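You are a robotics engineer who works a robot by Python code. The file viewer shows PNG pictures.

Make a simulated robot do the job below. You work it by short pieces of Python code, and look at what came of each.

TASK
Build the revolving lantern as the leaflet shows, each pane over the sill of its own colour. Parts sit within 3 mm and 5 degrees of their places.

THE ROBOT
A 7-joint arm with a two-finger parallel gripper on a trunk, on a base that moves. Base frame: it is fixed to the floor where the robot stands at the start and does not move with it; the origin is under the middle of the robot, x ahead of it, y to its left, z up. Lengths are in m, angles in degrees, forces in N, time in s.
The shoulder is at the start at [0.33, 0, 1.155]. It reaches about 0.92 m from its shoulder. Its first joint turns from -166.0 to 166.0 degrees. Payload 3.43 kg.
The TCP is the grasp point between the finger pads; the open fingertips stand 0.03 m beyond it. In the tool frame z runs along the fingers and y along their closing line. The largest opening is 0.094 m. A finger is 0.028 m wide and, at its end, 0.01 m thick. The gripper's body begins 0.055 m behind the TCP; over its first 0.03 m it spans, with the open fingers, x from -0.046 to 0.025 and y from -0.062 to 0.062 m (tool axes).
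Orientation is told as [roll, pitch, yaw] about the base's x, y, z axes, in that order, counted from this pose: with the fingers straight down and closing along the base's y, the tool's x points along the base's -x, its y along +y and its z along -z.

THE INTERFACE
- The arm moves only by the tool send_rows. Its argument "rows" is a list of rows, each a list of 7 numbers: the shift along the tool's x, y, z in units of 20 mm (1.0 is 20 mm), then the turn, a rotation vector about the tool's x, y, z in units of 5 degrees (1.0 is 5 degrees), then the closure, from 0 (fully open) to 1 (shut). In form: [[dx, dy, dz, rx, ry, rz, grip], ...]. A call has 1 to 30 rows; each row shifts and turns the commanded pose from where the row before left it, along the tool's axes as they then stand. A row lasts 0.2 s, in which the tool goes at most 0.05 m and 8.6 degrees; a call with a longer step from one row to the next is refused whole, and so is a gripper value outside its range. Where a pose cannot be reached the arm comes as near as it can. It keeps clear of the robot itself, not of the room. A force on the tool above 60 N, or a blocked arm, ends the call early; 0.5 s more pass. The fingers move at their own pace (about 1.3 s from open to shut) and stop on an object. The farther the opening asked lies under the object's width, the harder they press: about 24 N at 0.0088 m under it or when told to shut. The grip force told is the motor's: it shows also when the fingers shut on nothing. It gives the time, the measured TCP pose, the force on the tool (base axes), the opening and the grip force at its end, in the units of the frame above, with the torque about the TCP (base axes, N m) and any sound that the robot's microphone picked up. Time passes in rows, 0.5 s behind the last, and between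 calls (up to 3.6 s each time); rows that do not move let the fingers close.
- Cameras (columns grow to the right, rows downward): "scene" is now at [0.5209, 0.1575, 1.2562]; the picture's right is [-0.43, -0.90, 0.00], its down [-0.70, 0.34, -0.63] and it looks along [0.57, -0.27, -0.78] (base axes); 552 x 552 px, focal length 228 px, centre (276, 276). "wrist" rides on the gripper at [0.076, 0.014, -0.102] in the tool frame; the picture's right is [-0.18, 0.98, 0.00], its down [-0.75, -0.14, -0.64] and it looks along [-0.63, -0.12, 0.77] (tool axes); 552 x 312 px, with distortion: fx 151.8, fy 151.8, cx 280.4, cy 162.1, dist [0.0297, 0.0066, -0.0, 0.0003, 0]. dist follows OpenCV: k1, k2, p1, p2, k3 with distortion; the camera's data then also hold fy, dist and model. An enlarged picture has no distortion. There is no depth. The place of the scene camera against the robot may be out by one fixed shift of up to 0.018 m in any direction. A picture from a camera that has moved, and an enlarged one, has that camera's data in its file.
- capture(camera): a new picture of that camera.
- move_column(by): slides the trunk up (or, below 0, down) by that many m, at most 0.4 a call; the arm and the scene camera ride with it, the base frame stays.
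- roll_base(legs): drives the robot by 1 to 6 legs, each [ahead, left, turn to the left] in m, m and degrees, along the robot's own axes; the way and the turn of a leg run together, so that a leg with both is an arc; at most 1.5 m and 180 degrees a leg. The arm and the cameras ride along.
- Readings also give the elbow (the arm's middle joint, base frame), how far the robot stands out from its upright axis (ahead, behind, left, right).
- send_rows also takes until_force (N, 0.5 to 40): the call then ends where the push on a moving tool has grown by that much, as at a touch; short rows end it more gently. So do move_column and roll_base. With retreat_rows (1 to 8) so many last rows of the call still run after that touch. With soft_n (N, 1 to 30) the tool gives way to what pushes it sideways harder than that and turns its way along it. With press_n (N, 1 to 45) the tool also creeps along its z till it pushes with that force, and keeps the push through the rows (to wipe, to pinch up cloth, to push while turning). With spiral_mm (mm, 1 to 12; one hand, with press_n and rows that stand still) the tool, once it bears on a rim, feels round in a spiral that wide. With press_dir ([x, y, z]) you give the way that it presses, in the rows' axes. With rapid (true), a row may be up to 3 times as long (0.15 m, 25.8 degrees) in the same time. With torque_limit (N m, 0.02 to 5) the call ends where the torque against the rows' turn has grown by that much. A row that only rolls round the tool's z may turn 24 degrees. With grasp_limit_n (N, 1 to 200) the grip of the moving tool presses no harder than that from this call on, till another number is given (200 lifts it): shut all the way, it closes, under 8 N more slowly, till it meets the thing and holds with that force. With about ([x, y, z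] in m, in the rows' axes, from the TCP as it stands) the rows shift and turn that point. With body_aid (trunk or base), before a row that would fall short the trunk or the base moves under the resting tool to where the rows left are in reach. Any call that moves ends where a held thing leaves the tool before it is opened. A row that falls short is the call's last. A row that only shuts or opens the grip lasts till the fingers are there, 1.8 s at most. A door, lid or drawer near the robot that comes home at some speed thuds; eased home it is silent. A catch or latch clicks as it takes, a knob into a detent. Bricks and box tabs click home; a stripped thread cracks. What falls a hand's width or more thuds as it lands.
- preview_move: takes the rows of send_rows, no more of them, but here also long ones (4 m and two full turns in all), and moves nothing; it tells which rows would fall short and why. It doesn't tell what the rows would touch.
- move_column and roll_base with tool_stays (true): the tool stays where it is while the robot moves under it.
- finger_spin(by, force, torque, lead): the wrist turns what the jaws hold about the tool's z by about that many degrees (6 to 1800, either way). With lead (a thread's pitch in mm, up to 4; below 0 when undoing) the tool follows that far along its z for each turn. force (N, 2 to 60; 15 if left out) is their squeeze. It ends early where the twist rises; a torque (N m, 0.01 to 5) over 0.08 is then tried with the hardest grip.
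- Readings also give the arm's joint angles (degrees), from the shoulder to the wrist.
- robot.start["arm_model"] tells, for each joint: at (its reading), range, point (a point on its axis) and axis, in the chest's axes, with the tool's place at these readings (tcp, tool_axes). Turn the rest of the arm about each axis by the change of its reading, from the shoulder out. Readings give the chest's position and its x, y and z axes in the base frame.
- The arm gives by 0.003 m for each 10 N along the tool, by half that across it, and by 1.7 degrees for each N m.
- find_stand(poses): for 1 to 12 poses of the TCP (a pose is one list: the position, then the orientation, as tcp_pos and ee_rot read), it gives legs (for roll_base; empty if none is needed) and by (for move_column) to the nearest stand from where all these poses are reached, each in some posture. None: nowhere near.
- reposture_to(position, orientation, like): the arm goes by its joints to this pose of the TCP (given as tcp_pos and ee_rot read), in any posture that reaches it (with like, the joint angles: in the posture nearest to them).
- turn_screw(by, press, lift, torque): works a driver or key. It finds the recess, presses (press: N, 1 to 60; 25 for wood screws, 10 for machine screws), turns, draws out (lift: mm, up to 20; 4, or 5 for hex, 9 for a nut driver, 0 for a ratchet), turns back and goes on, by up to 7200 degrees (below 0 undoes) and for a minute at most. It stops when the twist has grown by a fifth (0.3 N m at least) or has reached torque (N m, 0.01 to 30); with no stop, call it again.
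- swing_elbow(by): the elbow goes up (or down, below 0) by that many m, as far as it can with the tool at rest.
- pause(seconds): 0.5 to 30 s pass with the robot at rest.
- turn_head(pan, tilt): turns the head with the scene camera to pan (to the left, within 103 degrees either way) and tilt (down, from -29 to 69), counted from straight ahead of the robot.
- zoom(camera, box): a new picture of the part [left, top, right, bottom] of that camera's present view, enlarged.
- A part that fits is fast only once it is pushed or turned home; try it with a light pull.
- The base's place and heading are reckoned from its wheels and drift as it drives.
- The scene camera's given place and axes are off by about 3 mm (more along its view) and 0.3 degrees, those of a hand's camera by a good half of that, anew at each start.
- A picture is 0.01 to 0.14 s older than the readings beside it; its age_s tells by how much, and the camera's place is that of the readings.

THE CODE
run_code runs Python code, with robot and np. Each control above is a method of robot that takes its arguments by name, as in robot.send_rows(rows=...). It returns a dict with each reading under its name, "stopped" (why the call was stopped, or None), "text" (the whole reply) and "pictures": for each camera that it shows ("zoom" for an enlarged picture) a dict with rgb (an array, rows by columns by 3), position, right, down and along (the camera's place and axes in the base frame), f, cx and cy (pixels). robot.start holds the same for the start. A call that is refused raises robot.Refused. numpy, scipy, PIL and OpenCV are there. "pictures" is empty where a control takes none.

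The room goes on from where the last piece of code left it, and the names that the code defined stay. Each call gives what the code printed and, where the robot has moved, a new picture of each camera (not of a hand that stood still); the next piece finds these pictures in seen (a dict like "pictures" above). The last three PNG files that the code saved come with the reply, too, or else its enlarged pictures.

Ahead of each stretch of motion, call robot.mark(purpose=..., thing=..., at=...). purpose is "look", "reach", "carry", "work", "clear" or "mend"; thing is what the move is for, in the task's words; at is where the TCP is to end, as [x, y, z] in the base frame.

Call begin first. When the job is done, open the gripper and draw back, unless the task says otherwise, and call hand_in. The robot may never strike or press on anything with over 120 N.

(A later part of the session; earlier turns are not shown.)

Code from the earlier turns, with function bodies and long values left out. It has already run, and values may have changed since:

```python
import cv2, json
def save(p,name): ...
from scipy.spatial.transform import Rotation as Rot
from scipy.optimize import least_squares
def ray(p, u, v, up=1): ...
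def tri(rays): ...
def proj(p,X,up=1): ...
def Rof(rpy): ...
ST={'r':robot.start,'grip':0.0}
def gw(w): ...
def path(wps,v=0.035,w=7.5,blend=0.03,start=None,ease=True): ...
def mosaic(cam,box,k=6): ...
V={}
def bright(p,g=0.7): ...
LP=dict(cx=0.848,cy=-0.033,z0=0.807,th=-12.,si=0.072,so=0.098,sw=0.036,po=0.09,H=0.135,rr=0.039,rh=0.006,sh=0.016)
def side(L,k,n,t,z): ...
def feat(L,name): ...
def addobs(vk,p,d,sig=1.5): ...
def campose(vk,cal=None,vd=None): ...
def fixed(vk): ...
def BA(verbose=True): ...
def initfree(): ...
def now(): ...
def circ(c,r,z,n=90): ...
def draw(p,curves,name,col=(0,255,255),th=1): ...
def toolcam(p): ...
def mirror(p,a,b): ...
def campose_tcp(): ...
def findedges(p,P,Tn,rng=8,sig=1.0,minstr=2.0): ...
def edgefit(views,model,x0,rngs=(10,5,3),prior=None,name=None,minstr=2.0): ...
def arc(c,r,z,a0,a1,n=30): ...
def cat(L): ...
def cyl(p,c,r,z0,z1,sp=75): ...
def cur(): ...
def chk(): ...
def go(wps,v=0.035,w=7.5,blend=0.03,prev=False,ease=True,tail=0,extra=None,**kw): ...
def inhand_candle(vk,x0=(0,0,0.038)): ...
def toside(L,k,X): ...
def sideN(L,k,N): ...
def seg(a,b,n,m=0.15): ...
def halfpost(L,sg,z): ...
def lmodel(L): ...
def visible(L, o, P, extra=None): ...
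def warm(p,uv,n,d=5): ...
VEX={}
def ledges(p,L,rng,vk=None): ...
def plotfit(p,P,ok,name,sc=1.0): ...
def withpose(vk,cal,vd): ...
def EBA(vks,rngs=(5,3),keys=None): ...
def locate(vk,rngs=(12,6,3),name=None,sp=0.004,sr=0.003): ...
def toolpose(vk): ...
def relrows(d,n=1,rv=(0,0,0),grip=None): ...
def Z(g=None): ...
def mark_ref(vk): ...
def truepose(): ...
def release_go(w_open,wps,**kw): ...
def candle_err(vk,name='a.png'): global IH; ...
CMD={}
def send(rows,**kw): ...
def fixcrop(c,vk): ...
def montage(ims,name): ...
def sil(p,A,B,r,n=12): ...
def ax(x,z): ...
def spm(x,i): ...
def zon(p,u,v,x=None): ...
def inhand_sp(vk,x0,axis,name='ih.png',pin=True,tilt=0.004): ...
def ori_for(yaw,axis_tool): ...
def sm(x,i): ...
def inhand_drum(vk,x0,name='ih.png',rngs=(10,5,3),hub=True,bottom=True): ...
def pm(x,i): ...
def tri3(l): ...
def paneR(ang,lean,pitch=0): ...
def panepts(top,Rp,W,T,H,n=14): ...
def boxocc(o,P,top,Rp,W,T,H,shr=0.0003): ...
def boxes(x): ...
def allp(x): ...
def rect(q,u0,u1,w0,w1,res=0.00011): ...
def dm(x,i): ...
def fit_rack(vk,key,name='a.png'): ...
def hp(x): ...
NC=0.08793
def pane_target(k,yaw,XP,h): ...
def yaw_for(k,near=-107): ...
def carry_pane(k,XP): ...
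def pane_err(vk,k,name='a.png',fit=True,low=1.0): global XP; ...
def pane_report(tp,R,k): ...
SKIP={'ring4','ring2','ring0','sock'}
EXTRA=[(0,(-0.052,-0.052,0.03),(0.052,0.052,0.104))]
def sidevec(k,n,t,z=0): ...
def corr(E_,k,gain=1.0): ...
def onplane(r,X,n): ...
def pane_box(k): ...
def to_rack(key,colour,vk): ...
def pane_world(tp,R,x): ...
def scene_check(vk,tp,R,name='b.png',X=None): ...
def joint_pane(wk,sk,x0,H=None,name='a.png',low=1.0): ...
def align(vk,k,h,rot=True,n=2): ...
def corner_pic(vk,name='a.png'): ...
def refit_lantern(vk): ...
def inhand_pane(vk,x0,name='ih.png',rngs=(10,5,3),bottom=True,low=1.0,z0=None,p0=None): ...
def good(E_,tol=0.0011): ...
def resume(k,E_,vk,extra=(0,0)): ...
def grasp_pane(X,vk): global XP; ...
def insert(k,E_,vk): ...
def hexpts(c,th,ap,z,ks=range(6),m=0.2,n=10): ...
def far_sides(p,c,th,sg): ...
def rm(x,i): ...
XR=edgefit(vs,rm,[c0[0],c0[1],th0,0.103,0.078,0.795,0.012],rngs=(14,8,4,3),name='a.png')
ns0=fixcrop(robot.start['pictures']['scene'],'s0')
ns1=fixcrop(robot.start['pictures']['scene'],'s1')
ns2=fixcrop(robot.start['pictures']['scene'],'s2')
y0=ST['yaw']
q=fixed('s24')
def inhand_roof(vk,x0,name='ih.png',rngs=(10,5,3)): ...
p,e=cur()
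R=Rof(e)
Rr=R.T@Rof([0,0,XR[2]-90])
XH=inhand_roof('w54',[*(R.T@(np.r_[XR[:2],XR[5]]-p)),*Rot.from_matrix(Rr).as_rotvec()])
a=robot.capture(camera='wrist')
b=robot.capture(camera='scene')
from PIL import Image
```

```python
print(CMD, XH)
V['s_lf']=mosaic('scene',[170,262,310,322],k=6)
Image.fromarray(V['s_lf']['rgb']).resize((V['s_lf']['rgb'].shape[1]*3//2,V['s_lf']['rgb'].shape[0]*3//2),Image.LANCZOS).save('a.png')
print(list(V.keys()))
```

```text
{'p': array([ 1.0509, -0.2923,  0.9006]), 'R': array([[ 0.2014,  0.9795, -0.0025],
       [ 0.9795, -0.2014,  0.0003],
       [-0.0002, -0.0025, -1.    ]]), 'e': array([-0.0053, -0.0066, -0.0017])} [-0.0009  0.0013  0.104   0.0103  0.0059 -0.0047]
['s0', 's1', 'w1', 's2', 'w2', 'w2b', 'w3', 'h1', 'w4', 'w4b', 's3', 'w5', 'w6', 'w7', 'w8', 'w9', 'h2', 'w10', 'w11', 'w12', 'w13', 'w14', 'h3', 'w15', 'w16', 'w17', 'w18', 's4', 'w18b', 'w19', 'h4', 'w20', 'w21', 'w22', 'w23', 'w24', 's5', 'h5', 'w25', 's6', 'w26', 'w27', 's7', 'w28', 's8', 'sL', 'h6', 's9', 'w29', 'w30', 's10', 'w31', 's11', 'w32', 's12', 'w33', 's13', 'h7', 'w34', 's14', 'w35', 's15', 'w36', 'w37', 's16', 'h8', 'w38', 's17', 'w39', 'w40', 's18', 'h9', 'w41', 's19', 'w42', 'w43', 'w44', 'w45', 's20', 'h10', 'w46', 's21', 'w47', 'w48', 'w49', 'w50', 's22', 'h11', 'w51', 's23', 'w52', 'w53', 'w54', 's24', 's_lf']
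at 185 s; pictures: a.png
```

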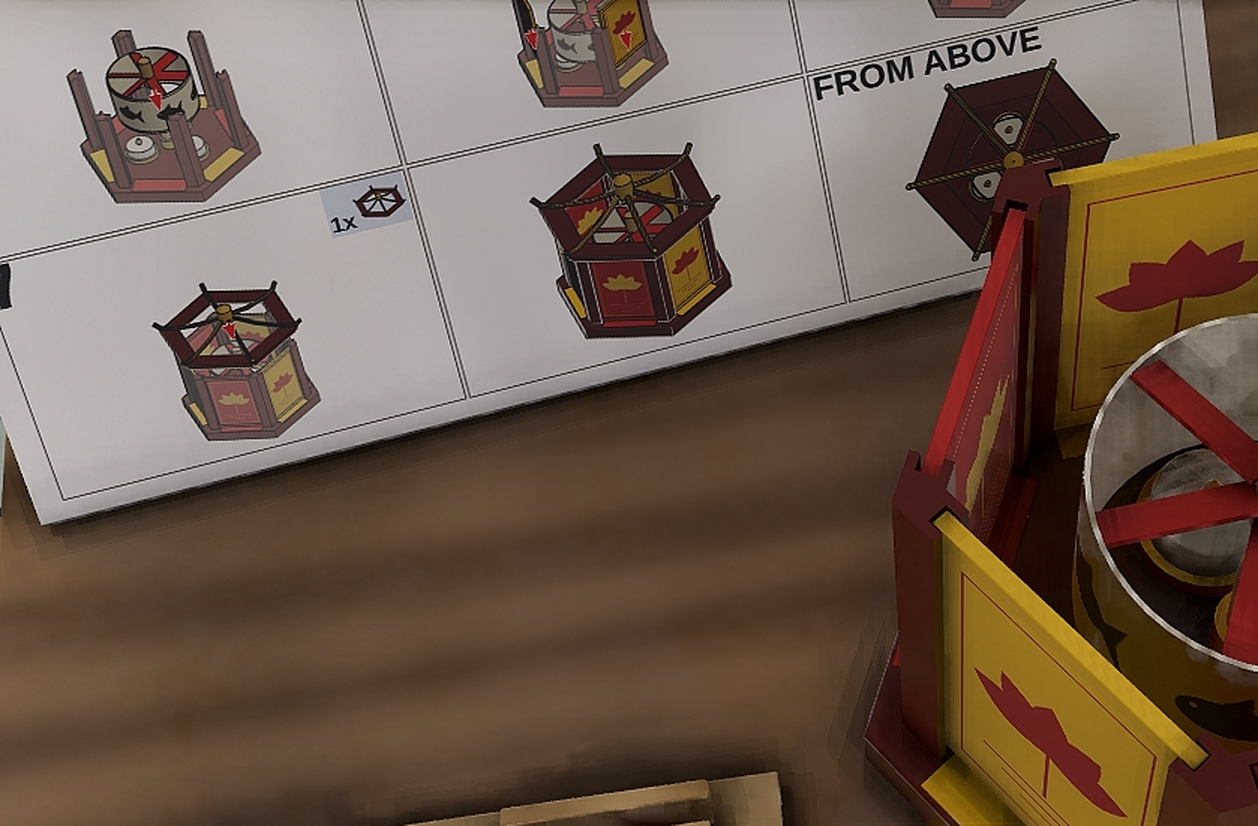

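```python
tgt=np.array([1.0468,-0.2994,0.8625])
robot.mark(purpose='reach',thing='roof',at=[float(x) for x in tgt])
r=go([(tgt,[0,0,-102.0],gw(0.042))],v=0.012,until_force=5)
V['w55']=mosaic('wrist',[140,0,420,200],k=5)
save(bright(V['w55']),'a.png')
```

```text
t 187.4 tcp [1.0475, -0.2975, 0.8627] rot [0.0, 0.1, -101.8] F [0.0, 0.4, 0.1] M [0.01, 0.03, 0.01] w 0.0426 gf 0.0 
  q [11.0, 69.5, 78.3, 21.6, -71.7, -75.2, 69.0] elbow [0.8009, -0.1055, 1.1637] stopped None
   ["joints allow a turn about the tool's z of: [100.0, -240.0]"]
   meas-cmd mm [-3.1 -5.8 -1.4] deg [ 0.11 -0.21 -0.43]
pose [ 1.0489 -0.2987  0.8628] [  -0.03   -0.08 -101.72]
   err mm [2.1 0.7 0.3]
at 187 s; pictures: scene, wrist, a.png
```

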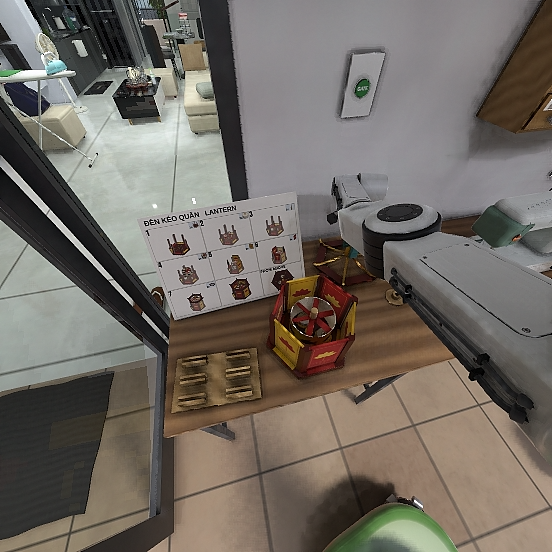

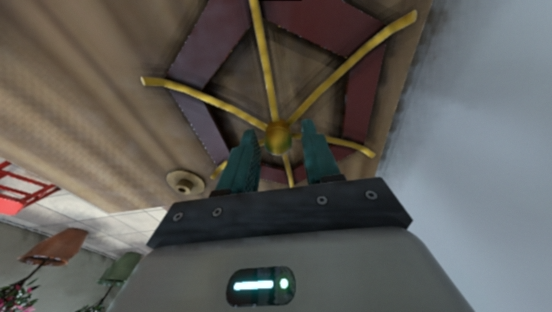

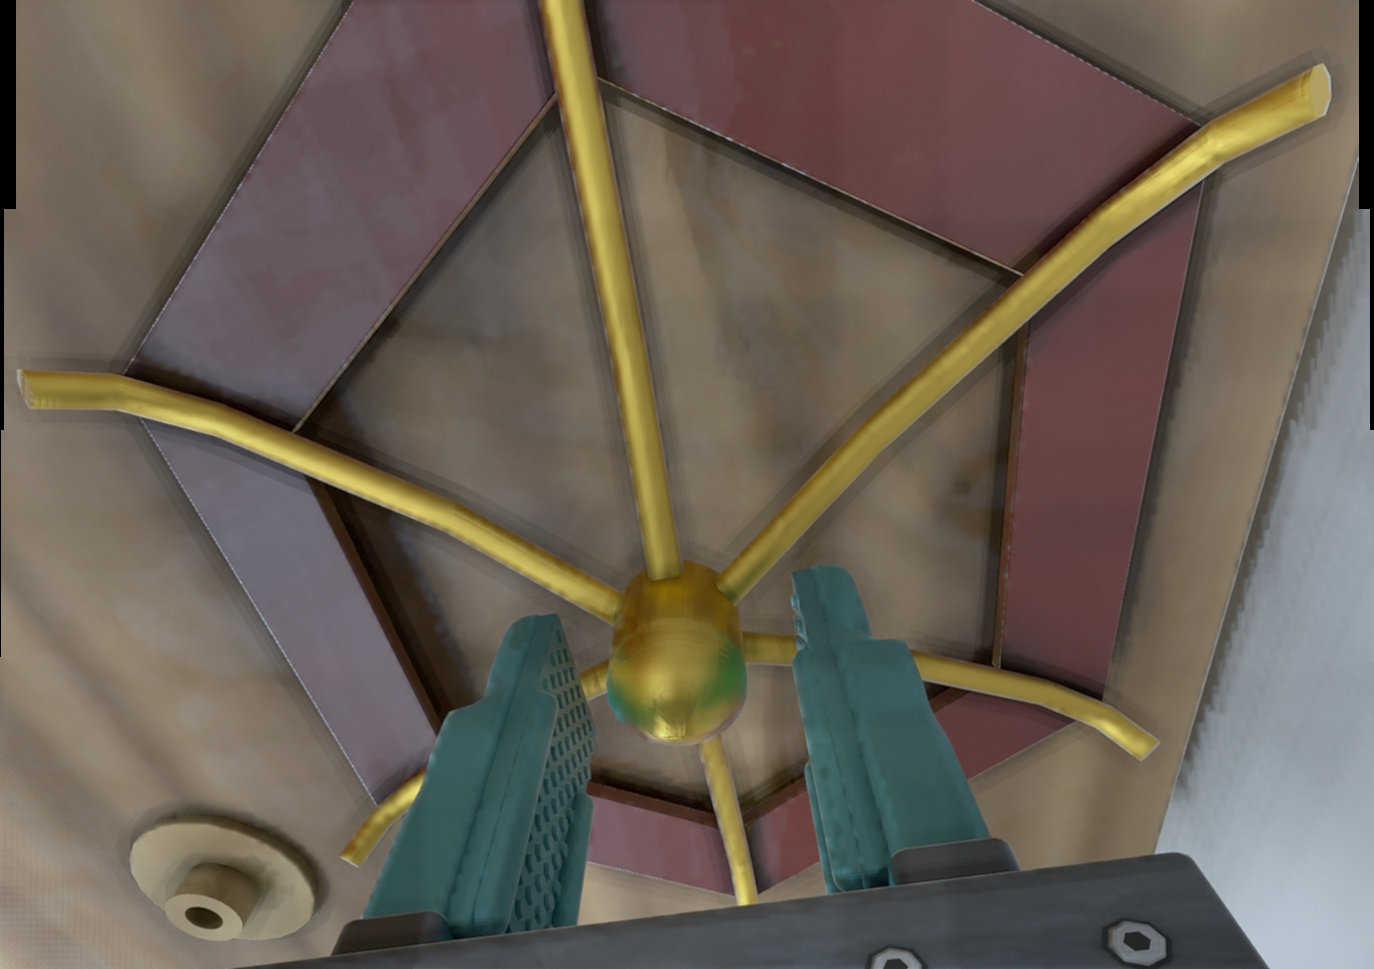

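```python
x0=XH.copy();x0[2]=0.068;x0[1]-=0.002
XH2=inhand_roof('w55',x0,name='a.png')
V['s25']=mosaic('scene',[305,228,385,290],k=6)
save(bright(V['s25']),'b.png')
```

```text
fit [ 0.0002 -0.0012  0.0682  0.009   0.0094  0.0038] n 80 med 0.22 inl 0.82
  roof mm [ 0.19 -1.23 68.16] deg [0.52 0.54 0.22]
at 187 s; pictures: a.png, b.png
```

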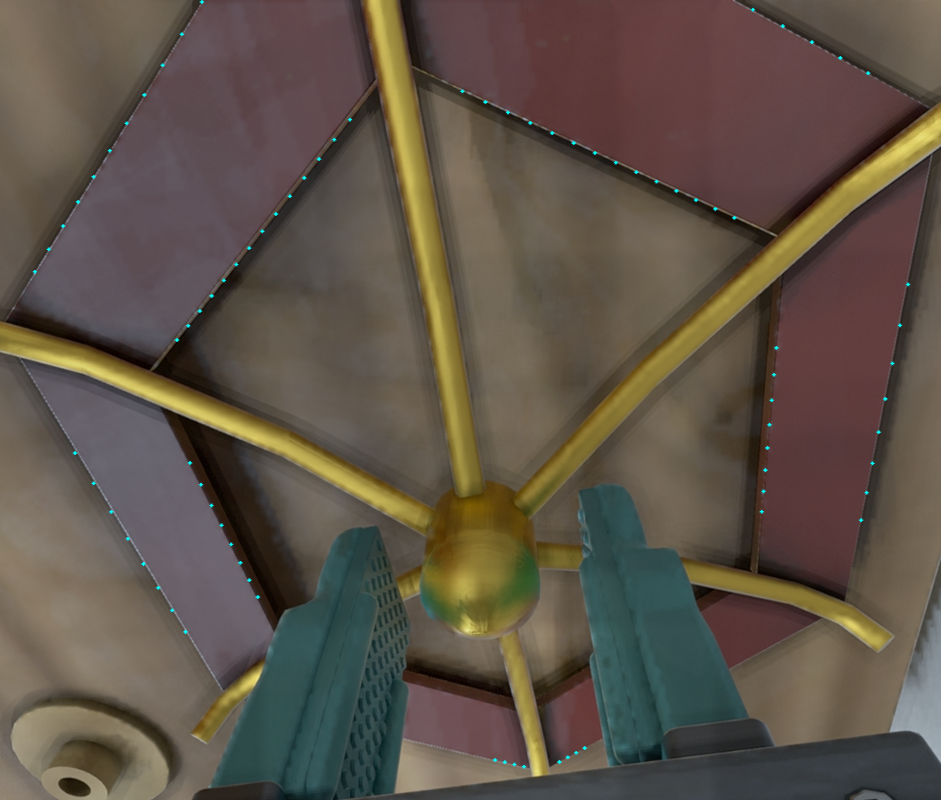

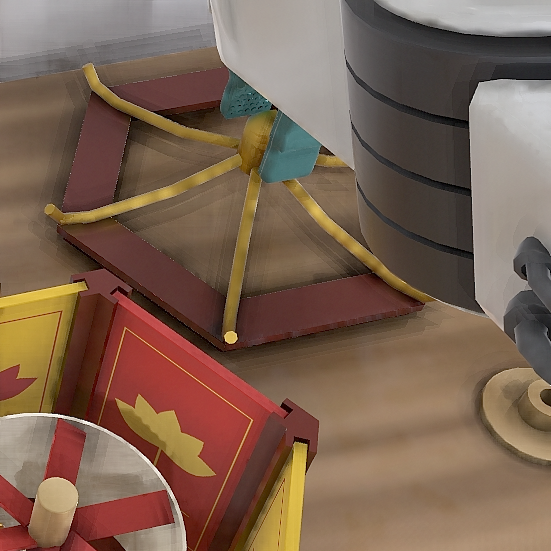

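```python
g=gw(0.015)
r=send([[0,-0.05,0,0,0,0,gw(0.034)]]+Z(g)+Z(g))
V['w56']=mosaic('wrist',[140,0,420,200],k=5)
XH3=inhand_roof('w56',XH2,name='a.png')
print(r['text'])
```

```text
t 188.8 tcp [1.0459, -0.2975, 0.8635] rot [0.0, 0.1, -101.8] F [-0.1, 0.6, 0.8] M [0.0, 0.12, -0.04] w 0.0251 gf 23.7 
  q [10.1, 69.4, 78.6, 23.4, -71.4, -75.6, 68.0] elbow [0.7979, -0.0965, 1.1626] stopped None
   ['mean force: [-0.08, -0.38, -0.08]', "joints allow a turn about the tool's z of: [100.0, -240.0]"]
   meas-cmd mm [-4.3 -5.6 -0.7] deg [ 0.21 -0.15 -0.56]
fit [-0.0002  0.0003  0.0687  0.0074  0.0078  0.0046] n 82 med 0.22 inl 0.77
  roof mm [-0.23  0.29 68.65] deg [0.42 0.45 0.27]
clock: 188.8
tcp_pos: [1.0459, -0.2975, 0.8635]
ee_rot: [0.0, 0.1, -101.8]
contact_force: [-0.1, 0.6, 0.8]
mean force: [-0.08, -0.38, -0.08]
moment: [0.0, 0.12, -0.04]
grip_width: 0.0251
grip_force: 23.7
joint angles: [10.1, 69.4, 78.6, 23.4, -71.4, -75.6, 68.0]
elbow: [0.7979, -0.0965, 1.1626]
joints allow a turn about the tool's z of: [100.0, -240.0]
trunk travel left (down, up): [-0.48, 0.13]
robot x, y, heading: [0.1317, -0.0003, 0.0]
stands out: [1.001, 0.45, 0.29, 0.346]
chest position: [0.4634, 0.0008, 1.2861]
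chest axes: [[1.0, -0.0002, -0.0002], [0.0002, 1.0, 0.0], [0.0002, 0.0, 1.0]]
head pan, tilt: [-25.5, 51.2]
at 189 s; pictures: scene, wrist, a.png
```

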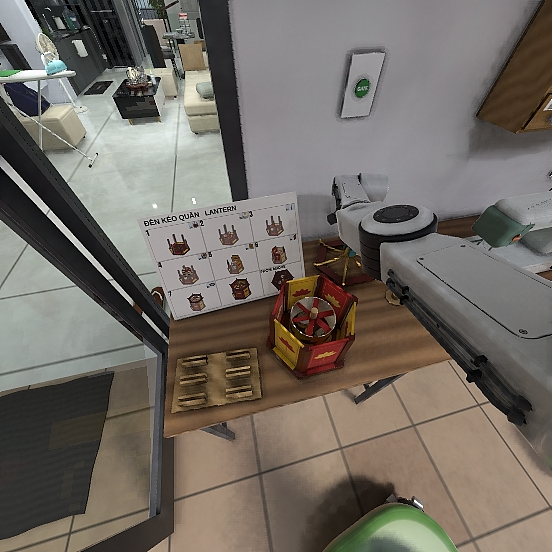

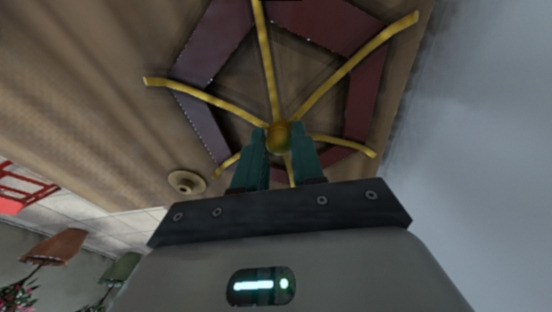

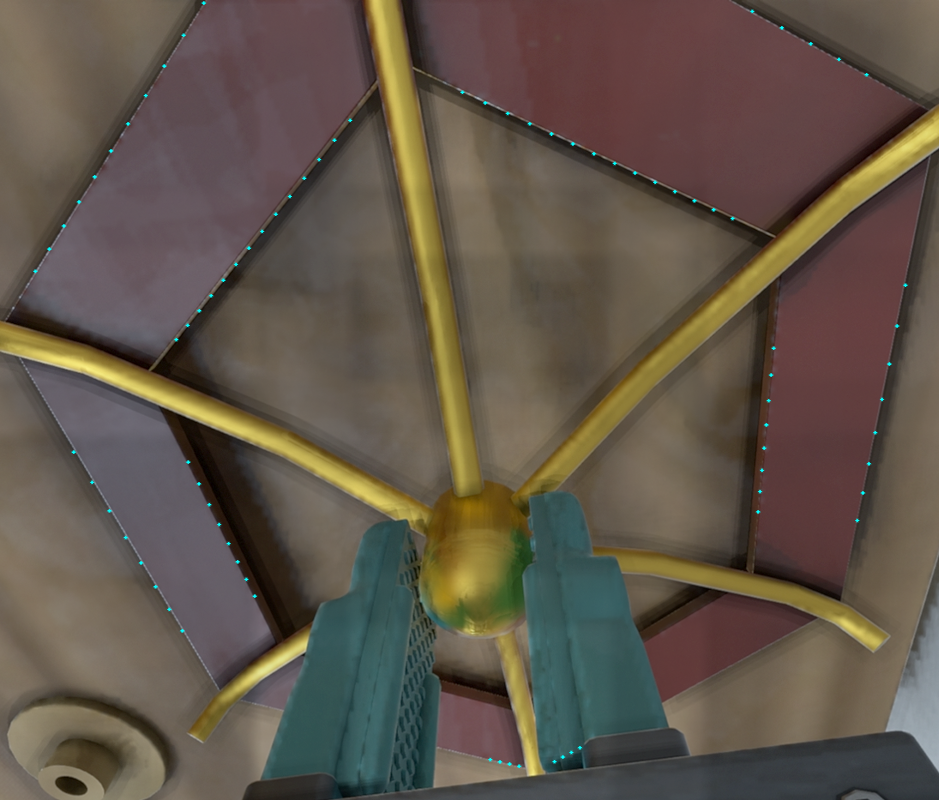

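```python
yaw=LP['th']-90-0.2
hov=np.array([LP['cx'],LP['cy'],1.034])
p0,e0=cur()
wps=[(np.r_[p0[:2],0.93],[0,0,yaw]),([0.995,-0.265,1.055],[0,0,yaw]),([0.885,-0.10,1.06],[0,0,yaw]),([LP['cx'],LP['cy'],1.052],[0,0,yaw]),(hov,[0,0,yaw])]
st,Q=path(wps,0.028,7.5,[0.03,0.07,0.04,0.012])
A=np.array([1.005,-0.109,0.787]);B=np.array([1.161,-0.135,1.043])
ok=True
for q in Q:
    zs=q[2]-0.082;e=A+(B-A)*np.clip((zs-A[2])/(B[2]-A[2]),0,1)
    dl=np.hypot(*(q[:2]-[LP['cx'],LP['cy']]));de=np.hypot(*(q[:2]-e[:2]))
    print(q[:3].round(3),'skirt over posts %.0f'%((zs-0.9412)*1000),'lat gap %.0f'%((dl-0.236)*1000),'leaflet %.0f'%((de-0.127)*1000))
    if (dl-0.236<0.02 and zs-0.9412<0.008) or de-0.127<0.03: ok=False
print(ok)
if ok:
    robot.mark(purpose='carry',thing='roof',at=[float(LP['cx']),float(LP['cy']),1.015])
    r=go(wps,v=0.028,blend=[0.03,0.07,0.04,0.012],tail=1)
    V['w57']=mosaic('wrist',[140,0,420,200],k=5)
    save(bright(V['w57']),'a.png')
```

```text
[ 1.047 -0.298  0.876] skirt over posts -147 lat gap 92 leaflet 65
[ 1.047 -0.298  0.898] skirt over posts -125 lat gap 92 leaflet 61
[ 1.045 -0.297  0.925] skirt over posts -98 lat gap 90 leaflet 55
[ 1.038 -0.293  0.952] skirt over posts -72 lat gap 82 leaflet 49
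[ 1.028 -0.286  0.976] skirt over posts -47 lat gap 71 leaflet 45
[ 1.017 -0.279  1.001] skirt over posts -22 lat gap 60 leaflet 44
[ 1.005 -0.269  1.023] skirt over posts 0 lat gap 45 leaflet 45
[ 0.991 -0.253  1.041] skirt over posts 18 lat gap 24 leaflet 47
[ 0.975 -0.234  1.052] skirt over posts 29 lat gap -1 leaflet 50
[ 0.959 -0.211  1.056] skirt over posts 33 lat gap -28 leaflet 53
[ 0.944 -0.188  1.057] skirt over posts 34 lat gap -55 leaflet 59
[ 0.929 -0.166  1.058] skirt over posts 35 lat gap -83 leaflet 68
[ 0.913 -0.143  1.059] skirt over posts 36 lat gap -110 leaflet 81
[ 0.898 -0.119  1.059] skirt over posts 36 lat gap -137 leaflet 96
[ 0.885 -0.095  1.059] skirt over posts 35 lat gap -165 leaflet 111
[ 0.874 -0.07   1.057] skirt over posts 33 lat gap -192 leaflet 125
[ 0.865 -0.045  1.054] skirt over posts 31 lat gap -220 leaflet 139
[ 0.859 -0.029  1.045] skirt over posts 22 lat gap -236 leaflet 145
[ 0.859 -0.029  1.034] skirt over posts 11 lat gap -236 leaflet 138
True
t 193.0 tcp [0.8564, -0.0278, 1.032] rot [0.0, 0.1, -101.8] F [0.5, -0.5, -1.9] M [0.02, -0.02, 0.01] w 0.0251 gf 24.5 
  q [-53.1, 75.8, 86.9, 112.6, -78.0, -98.2, 43.6] elbow [0.7066, 0.2648, 1.1967] stopped None
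   ["joints allow a turn about the tool's z of: [130.0, -220.0]"]
   meas-cmd mm [-3.1 -1.1 -1.8] deg [ 0.24 -0.09 -0.5 ]
pose [ 0.8579 -0.0259  1.0325] [  -0.06    0.03 -101.85]
   err mm [-1.   3.3 -1.5]
at 193 s; pictures: scene, wrist, a.png
```

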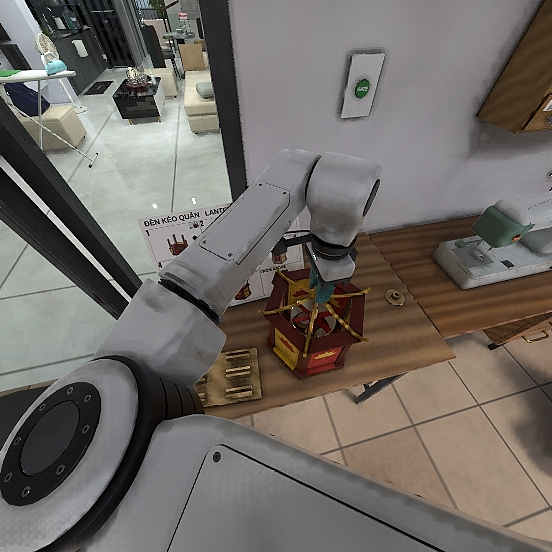

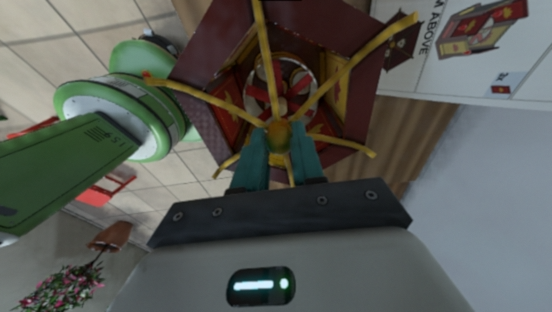

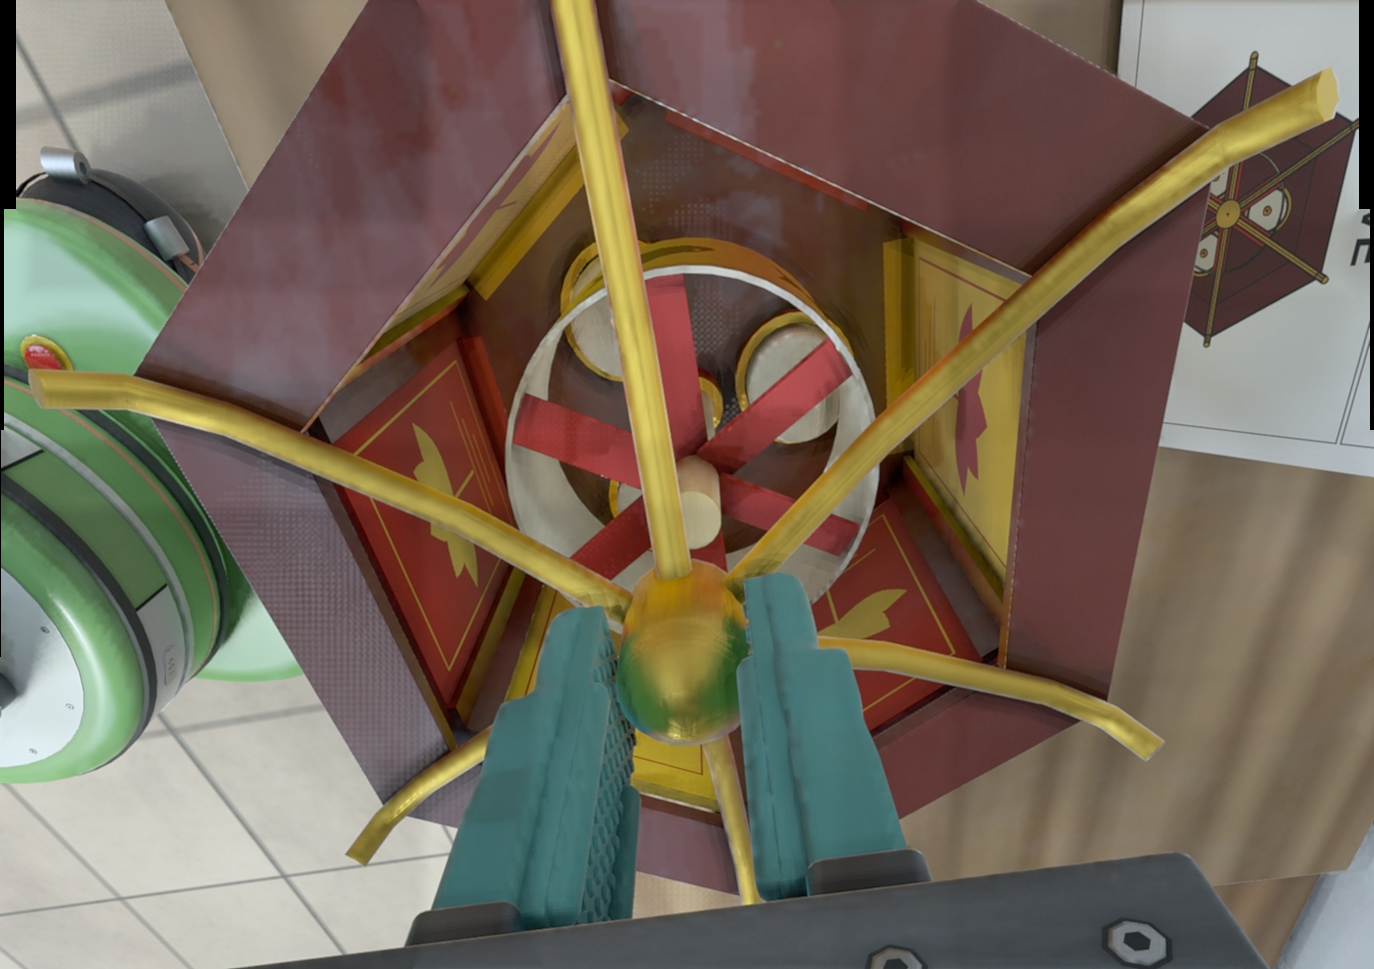

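```python
XH4=inhand_roof('w57',XH3,name='a.png')
V['s26']=mosaic('scene',[255,255,378,385],k=6)
im=bright(V['s26'])
save(im,'b.png')
print(len(EXTRA),SKIP)
```

```text
fit [ 0.0003 -0.0006  0.0692 -0.0096 -0.0201  0.0043] n 59 med 0.18 inl 0.86
  roof mm [ 0.26 -0.58 69.22] deg [-0.55 -1.15  0.25]
7 {'ring4', 'ring2', 'ring0', 'sock'}
at 193 s; pictures: a.png, b.png
```

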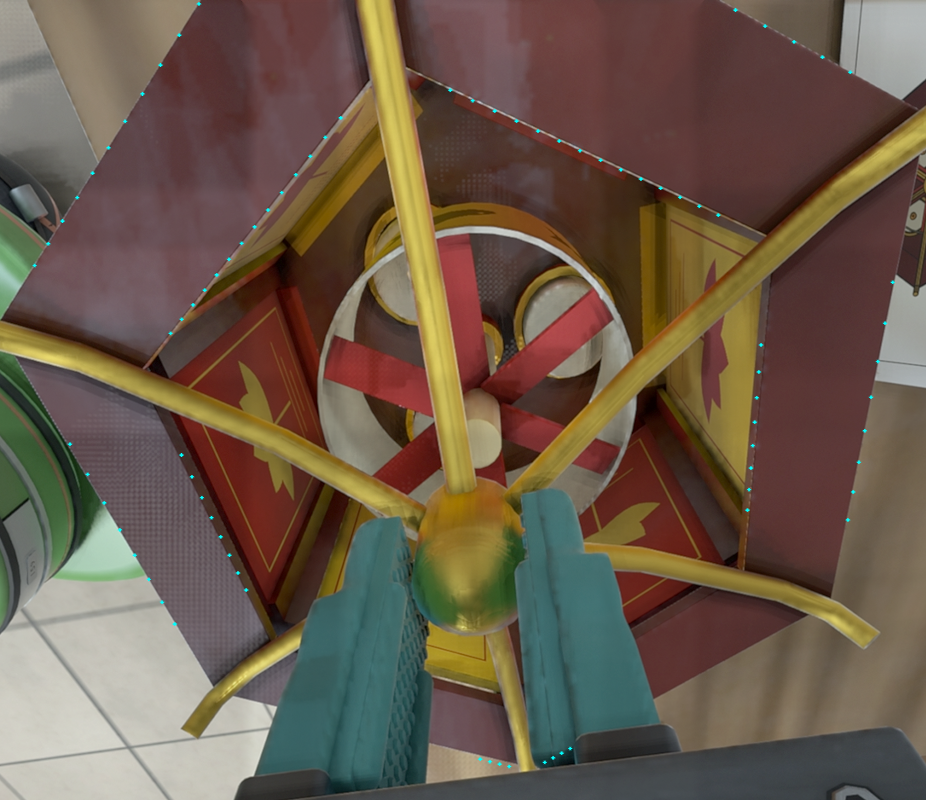

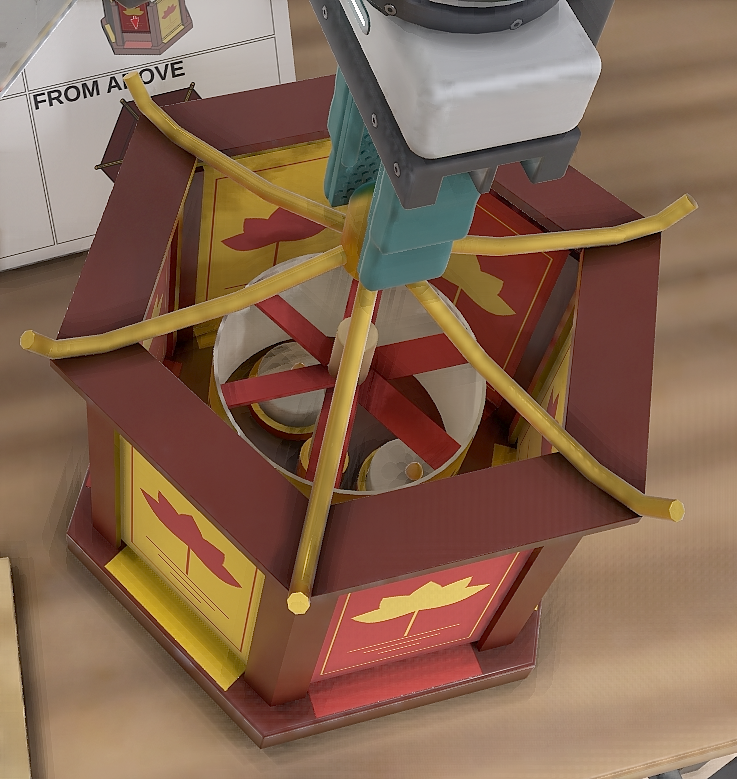

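```python
def roofP(x,ks_o=range(6),ks_i=range(6),m=0.15,n=14):
    P,T=cat(hexpts((0,0),0,0.104,0,ks_o,m,n)+hexpts((0,0),0,0.0757,0,ks_i,m,n))
    R=Rot.from_rotvec([x[3],x[4],0]).as_matrix()@Rot.from_euler('z',x[5]).as_matrix()
    return P@R.T+x[:3],T@R.T
def roof_occl(o,P,zt,c):
    # rays from o to P that pass the roof ring
    out=np.zeros(len(P),bool)
    for z in (zt,zt-0.006,zt-0.0135):
        s=(z-o[2])/(P[:,2]-o[2]);q=o+(P-o)*s[:,None]
        a=np.radians(LP['th']+60*np.arange(6));ap=((q[:,:2]-c)@np.array([np.cos(a),np.sin(a)])).max(1)
        out|=(ap<0.106)&(ap>(0.074 if z>zt-0.01 else 0.092))&(s<1)
    return out
def lant_scene(vk,zt,name=None):
    VEX[vk]=(list(EXTRA),set(SKIP)|{'post'});p=fixed(vk);keys=['cx','cy','th'];L=dict(LP)
    for rng in(8,4,3):
        uv,nn,st,ok=ledges(p,L,rng,vk);ok&=~roof_occl(p['position'],lmodel(L)[0],zt,[LP['cx'],LP['cy']])
        def res(x):
            L2=dict(L);L2.update(zip(keys,x));return ((proj(p,lmodel(L2)[0][ok])-uv[ok])*nn[ok]).sum(1)
        x=least_squares(res,[L[k] for k in keys],loss='cauchy',f_scale=0.7,x_scale=[1e-3,1e-3,0.3]).x;L.update(zip(keys,x))
    print('lantern',x,'moved',((x-[LP[k] for k in keys])*[1000,1000,1]).round(2),'n',ok.sum(),'inl',(abs(res(x))<1).mean().round(2))
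    if name: plotfit(p,lmodel(L)[0],ok,name,1.3)
    return L
L26=lant_scene('s26',0.963,'b.png')
x0=np.array([0.8579,-0.0259,0.9635,0,0,np.radians(-11.9)])
XS=edgefit([fixed('s26')],lambda x,i:roofP(x),x0,rngs=(14,8,4,3),name='a.png',minstr=1.0)
print((XS[:3]-[LP['cx'],LP['cy'],0.9412])*1000,np.degrees(XS[3:]))
t,e=cur();R=Rof(e);print('wrist',(t+R@XH4[:3]-[LP['cx'],LP['cy'],0.9412])*1000,np.degrees(R@XH4[3:]))
```

```text
lantern [  0.859   -0.0289 -11.5565] moved [0.16 0.27 0.16] n 8 inl 1.0
fit [ 0.8573 -0.0272  0.9632 -0.0016 -0.002  -0.2103] n 146 med 0.48 inl 0.72
[-1.5226  1.9418 21.9749] [ -0.0895  -0.1146 -12.0482]
wrist [-1.565   3.6668 22.0665] [-1.2411 -0.2991 -0.247 ]
at 193 s; pictures: b.png, a.png
```

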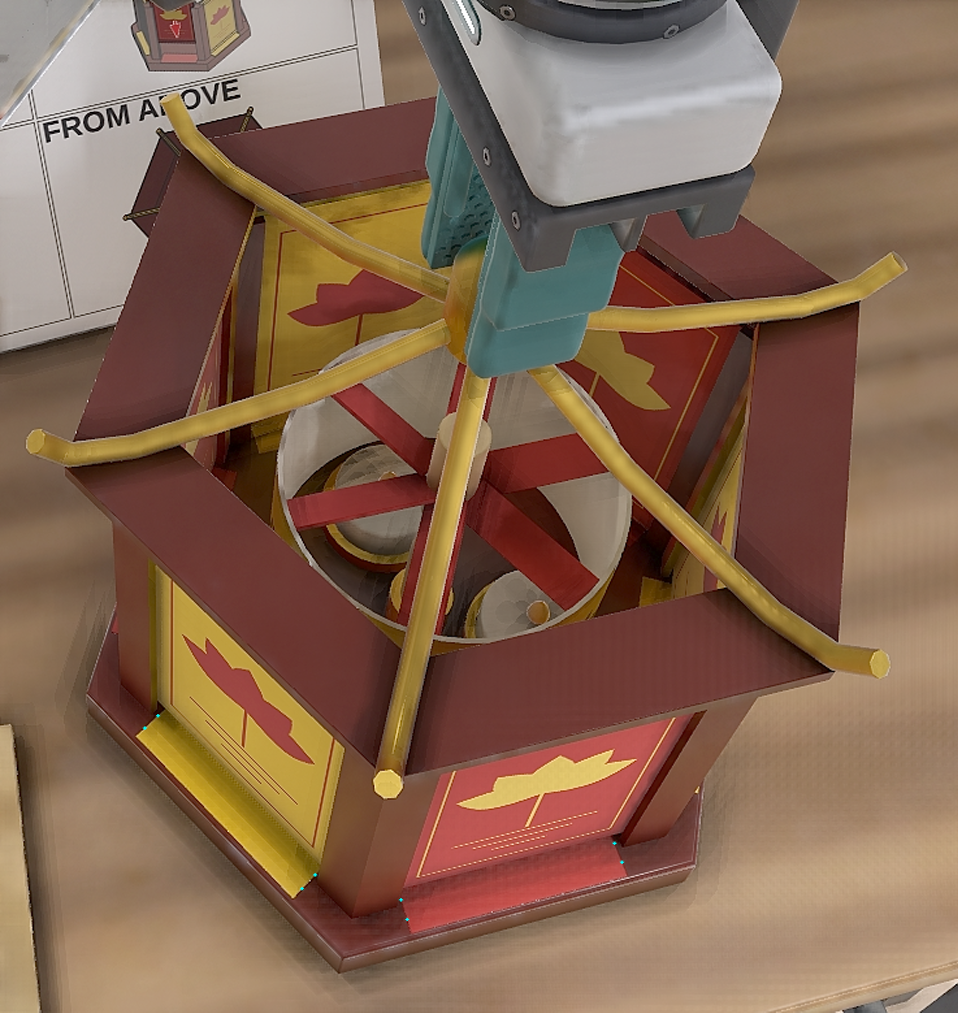

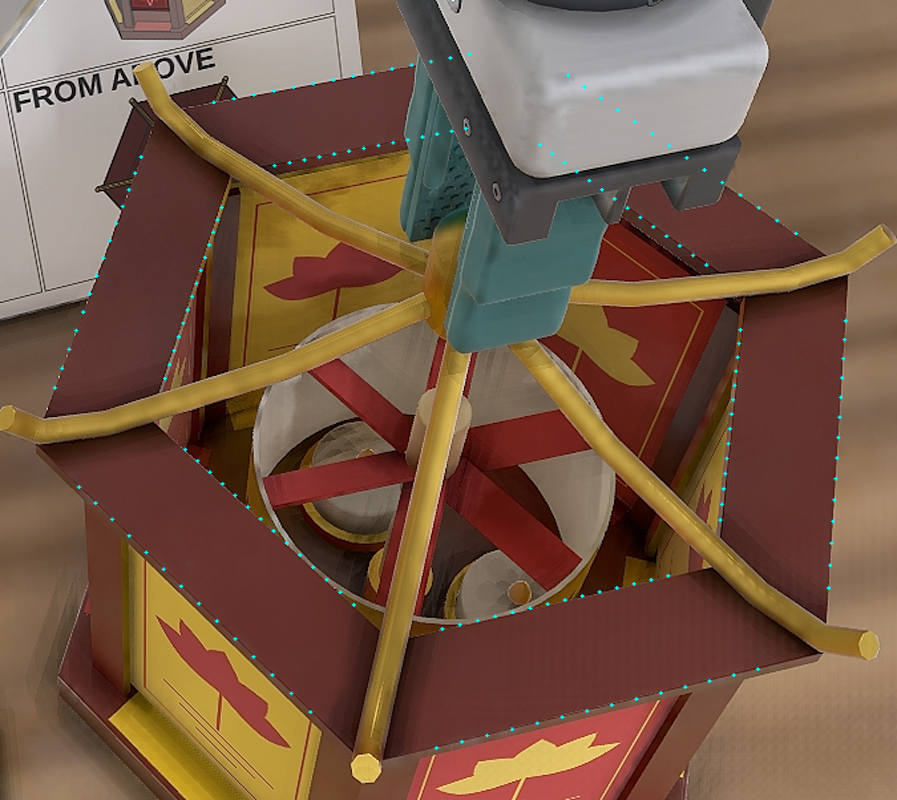

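```python
def roofSil(x,o,ao=0.104,ai=0.0757,th=0.005,m=0.15,n=16):
    R=Rot.from_rotvec([x[3],x[4],0]).as_matrix()@Rot.from_euler('z',x[5]).as_matrix()
    oc=R.T@(o-x[:3]);S=[];ty=[]
    for k in range(6):
        nn=np.array([np.cos(np.radians(60*k)),np.sin(np.radians(60*k)),0])
        S+=hexpts((0,0),0,ao,-th if nn@oc>ao else 0,[k],m,n);ty+=['o%d'%k]*n
        S+=hexpts((0,0),0,ai,-th if nn@oc<ai else 0,[k],m,n);ty+=['i%d'%k]*n
    P,T=cat(S);return P@R.T+x[:3],T@R.T,np.array(ty)
ps=fixed('s26')
def msk_scene(p,P):
    uv=proj(p,P);poly=np.array([[318,0],[620,0],[600,150],[560,195],[480,200],[455,295],[350,295],[322,210]],np.float32)
    return np.array([cv2.pointPolygonTest(poly,(float(a),float(b)),True)<-4 for a,b in uv])
def fit_roof_scene(vk,x0,free,mask,name=None,rngs=(8,4,3),zprior=None):
    p=fixed(vk);x=np.array(x0,float);free=list(free)
    for rng in rngs:
        P,T,ty=roofSil(x,p['position'],*x[6:9]);uv,nn,st,ok=findedges(p,P,T,rng=rng,minstr=1.5);ok&=mask(p,P)
        def res(y):
            z=x.copy();z[free]=y;return ((proj(p,roofSil(z,p['position'],*z[6:9])[0])-uv)*nn).sum(1)[ok]
        x[free]=least_squares(res,x[free],loss='cauchy',f_scale=max(0.5,rng/6),x_scale='jac').x
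    r=res(x[free]);print('n',len(r),'med',np.median(abs(r)).round(2),'inl',(abs(r)<1).mean().round(2),'| off mm',((x[:3]-[LP['cx'],LP['cy'],LP['z0']+LP['H']])*1000).round(2),'tilt',np.degrees(x[3:5]).round(2),'dyaw',(np.degrees(x[5])-LP['th']).round(2),'dims',(x[6:]*1000).round(2))
    print('   ',{t:round(float(np.median(r[ty[ok]==t])),2) for t in sorted(set(ty[ok]))})
    if name: plotfit(p,roofSil(x,p['position'],*x[6:9])[0],ok,name,1.5)
    return x
xa=np.r_[XS,0.104,0.0757,0.005]
xa=fit_roof_scene('s26',xa,range(6),msk_scene)
xb=fit_roof_scene('s26',xa,[0,1,2,3,4,5,7,8],msk_scene,'a.png')
xc=fit_roof_scene('s26',np.r_[xb[:2],0.9635,xb[3:]],[0,1,3,4,5,6,7,8],msk_scene)
```

```text
n 137 med 0.25 inl 0.94 | off mm [-1.58  1.95 21.92] tilt [ 0.05 -0.11] dyaw -0.3 dims [104.   75.7   5. ]
    {np.str_('i0'): -0.49, np.str_('i1'): -0.54, np.str_('i2'): 0.0, np.str_('i3'): -0.46, np.str_('i4'): -0.9, np.str_('i5'): 0.32, np.str_('o0'): 0.25, np.str_('o1'): 0.16, np.str_('o2'): -0.04, np.str_('o3'): 0.08, np.str_('o4'): 0.07, np.str_('o5'): -0.16}
n 128 med 0.16 inl 0.96 | off mm [-1.51  1.88 21.77] tilt [ 0.04 -0.11] dyaw -0.33 dims [104.    75.86   5.01]
    {np.str_('i0'): -0.2, np.str_('i1'): -0.15, np.str_('i2'): 0.31, np.str_('i3'): -0.02, np.str_('i4'): -0.14, np.str_('i5'): 0.65, np.str_('o0'): 0.11, np.str_('o1'): 0.14, np.str_('o2'): -0.12, np.str_('o3'): 0.05, np.str_('o4'): -0.01, np.str_('o5'): -0.06}
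n 127 med 0.16 inl 0.94 | off mm [-1.77  2.14 22.34] tilt [ 0.06 -0.09] dyaw -0.32 dims [103.87  75.77   5.04]
    {np.str_('i0'): -0.17, np.str_('i1'): -0.13, np.str_('i2'): 0.29, np.str_('i3'): -0.04, np.str_('i4'): -0.18, np.str_('i5'): 0.43, np.str_('o0'): 0.12, np.str_('o1'): -0.03, np.str_('o2'): -0.14, np.str_('o3'): 0.03, np.str_('o4'): 0.01, np.str_('o5'): -0.09}
at 193 s; pictures: a.png
```

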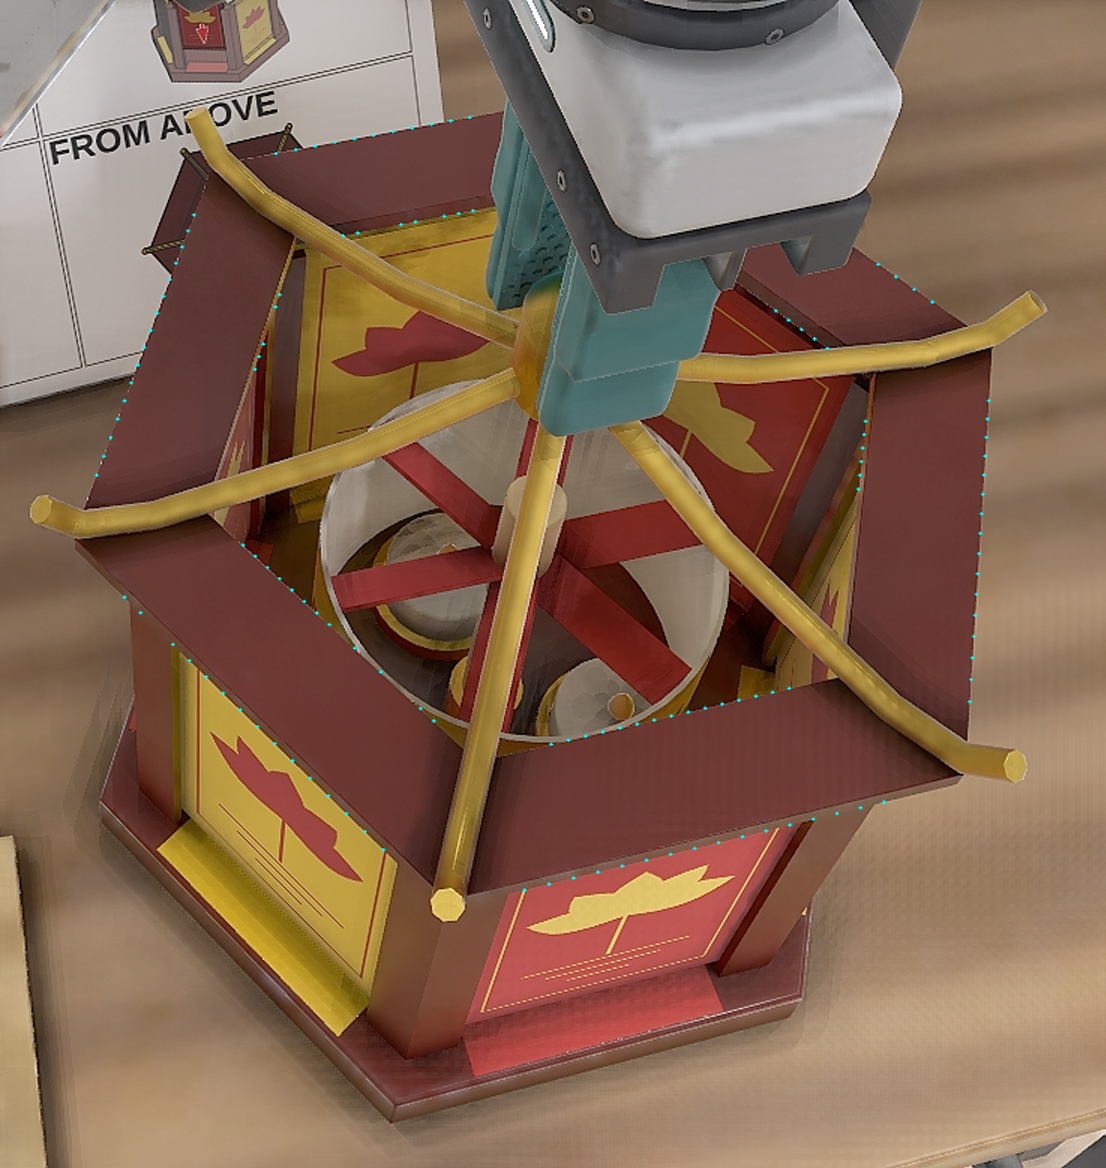

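```python
print(V['s24']['position'],V['s26']['position'],V['s24']['along'],V['s26']['along'])
r=send(relrows([0.0016,-0.0019,-0.0055],n=2,rv=(0,0,0.3))+Z())
chk()
V['s27']=mosaic('scene',[255,255,378,385],k=6)
V['w58']=mosaic('wrist',[140,0,420,200],k=5)
x=xb.copy();x[:3]+=[0.0016,-0.0019,-0.0055];x[5]+=np.radians(0.3)
xd=fit_roof_scene('s27',x,range(6),msk_scene,'a.png',rngs=(10,5,3))
L27=lant_scene('s27',xd[2])
save(bright(V['w58']),'b.png')
```

```text
[0.6534 0.1571 1.3873] [0.6533 0.1574 1.3881] [ 0.5651 -0.2697 -0.7797] [ 0.5652 -0.2697 -0.7797]
t 193.7 tcp [0.8595, -0.0288, 1.0275] rot [-0.1, 0.1, -101.8] F [-0.6, -0.2, -1.7] M [-0.03, 0.0, 0.01] w 0.0251 gf 24.3 
  q [-52.6, 75.5, 87.2, 111.9, -77.5, -98.0, 43.6] elbow [0.7109, 0.2617, 1.1978] stopped None
   ["joints allow a turn about the tool's z of: [130.0, -220.0]"]
   meas-cmd mm [-2.4 -4.2 -1. ] deg [ 0.18 -0.09 -0.76]
pose [ 0.8602 -0.0309  1.0278] [  -0.05   -0.04 -101.81]
n 125 med 0.19 inl 0.96 | off mm [ 0.91 -1.12 17.35] tilt [ 0.1  -0.02] dyaw -0.31 dims [104.    75.86   5.01]
    {np.str_('i0'): -1.13, np.str_('i1'): -0.08, np.str_('i2'): 0.09, np.str_('i3'): -0.27, np.str_('i4'): -0.24, np.str_('i5'): 0.37, np.str_('o0'): 0.14, np.str_('o1'): 0.15, np.str_('o2'): -0.03, np.str_('o3'): 0.18, np.str_('o4'): 0.02, np.str_('o5'): -0.1}
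lantern [  0.8588  -0.0292 -11.7205] moved [-0.03 -0.04 -0.  ] n 10 inl 1.0
at 194 s; pictures: scene, wrist, a.png, b.png
```

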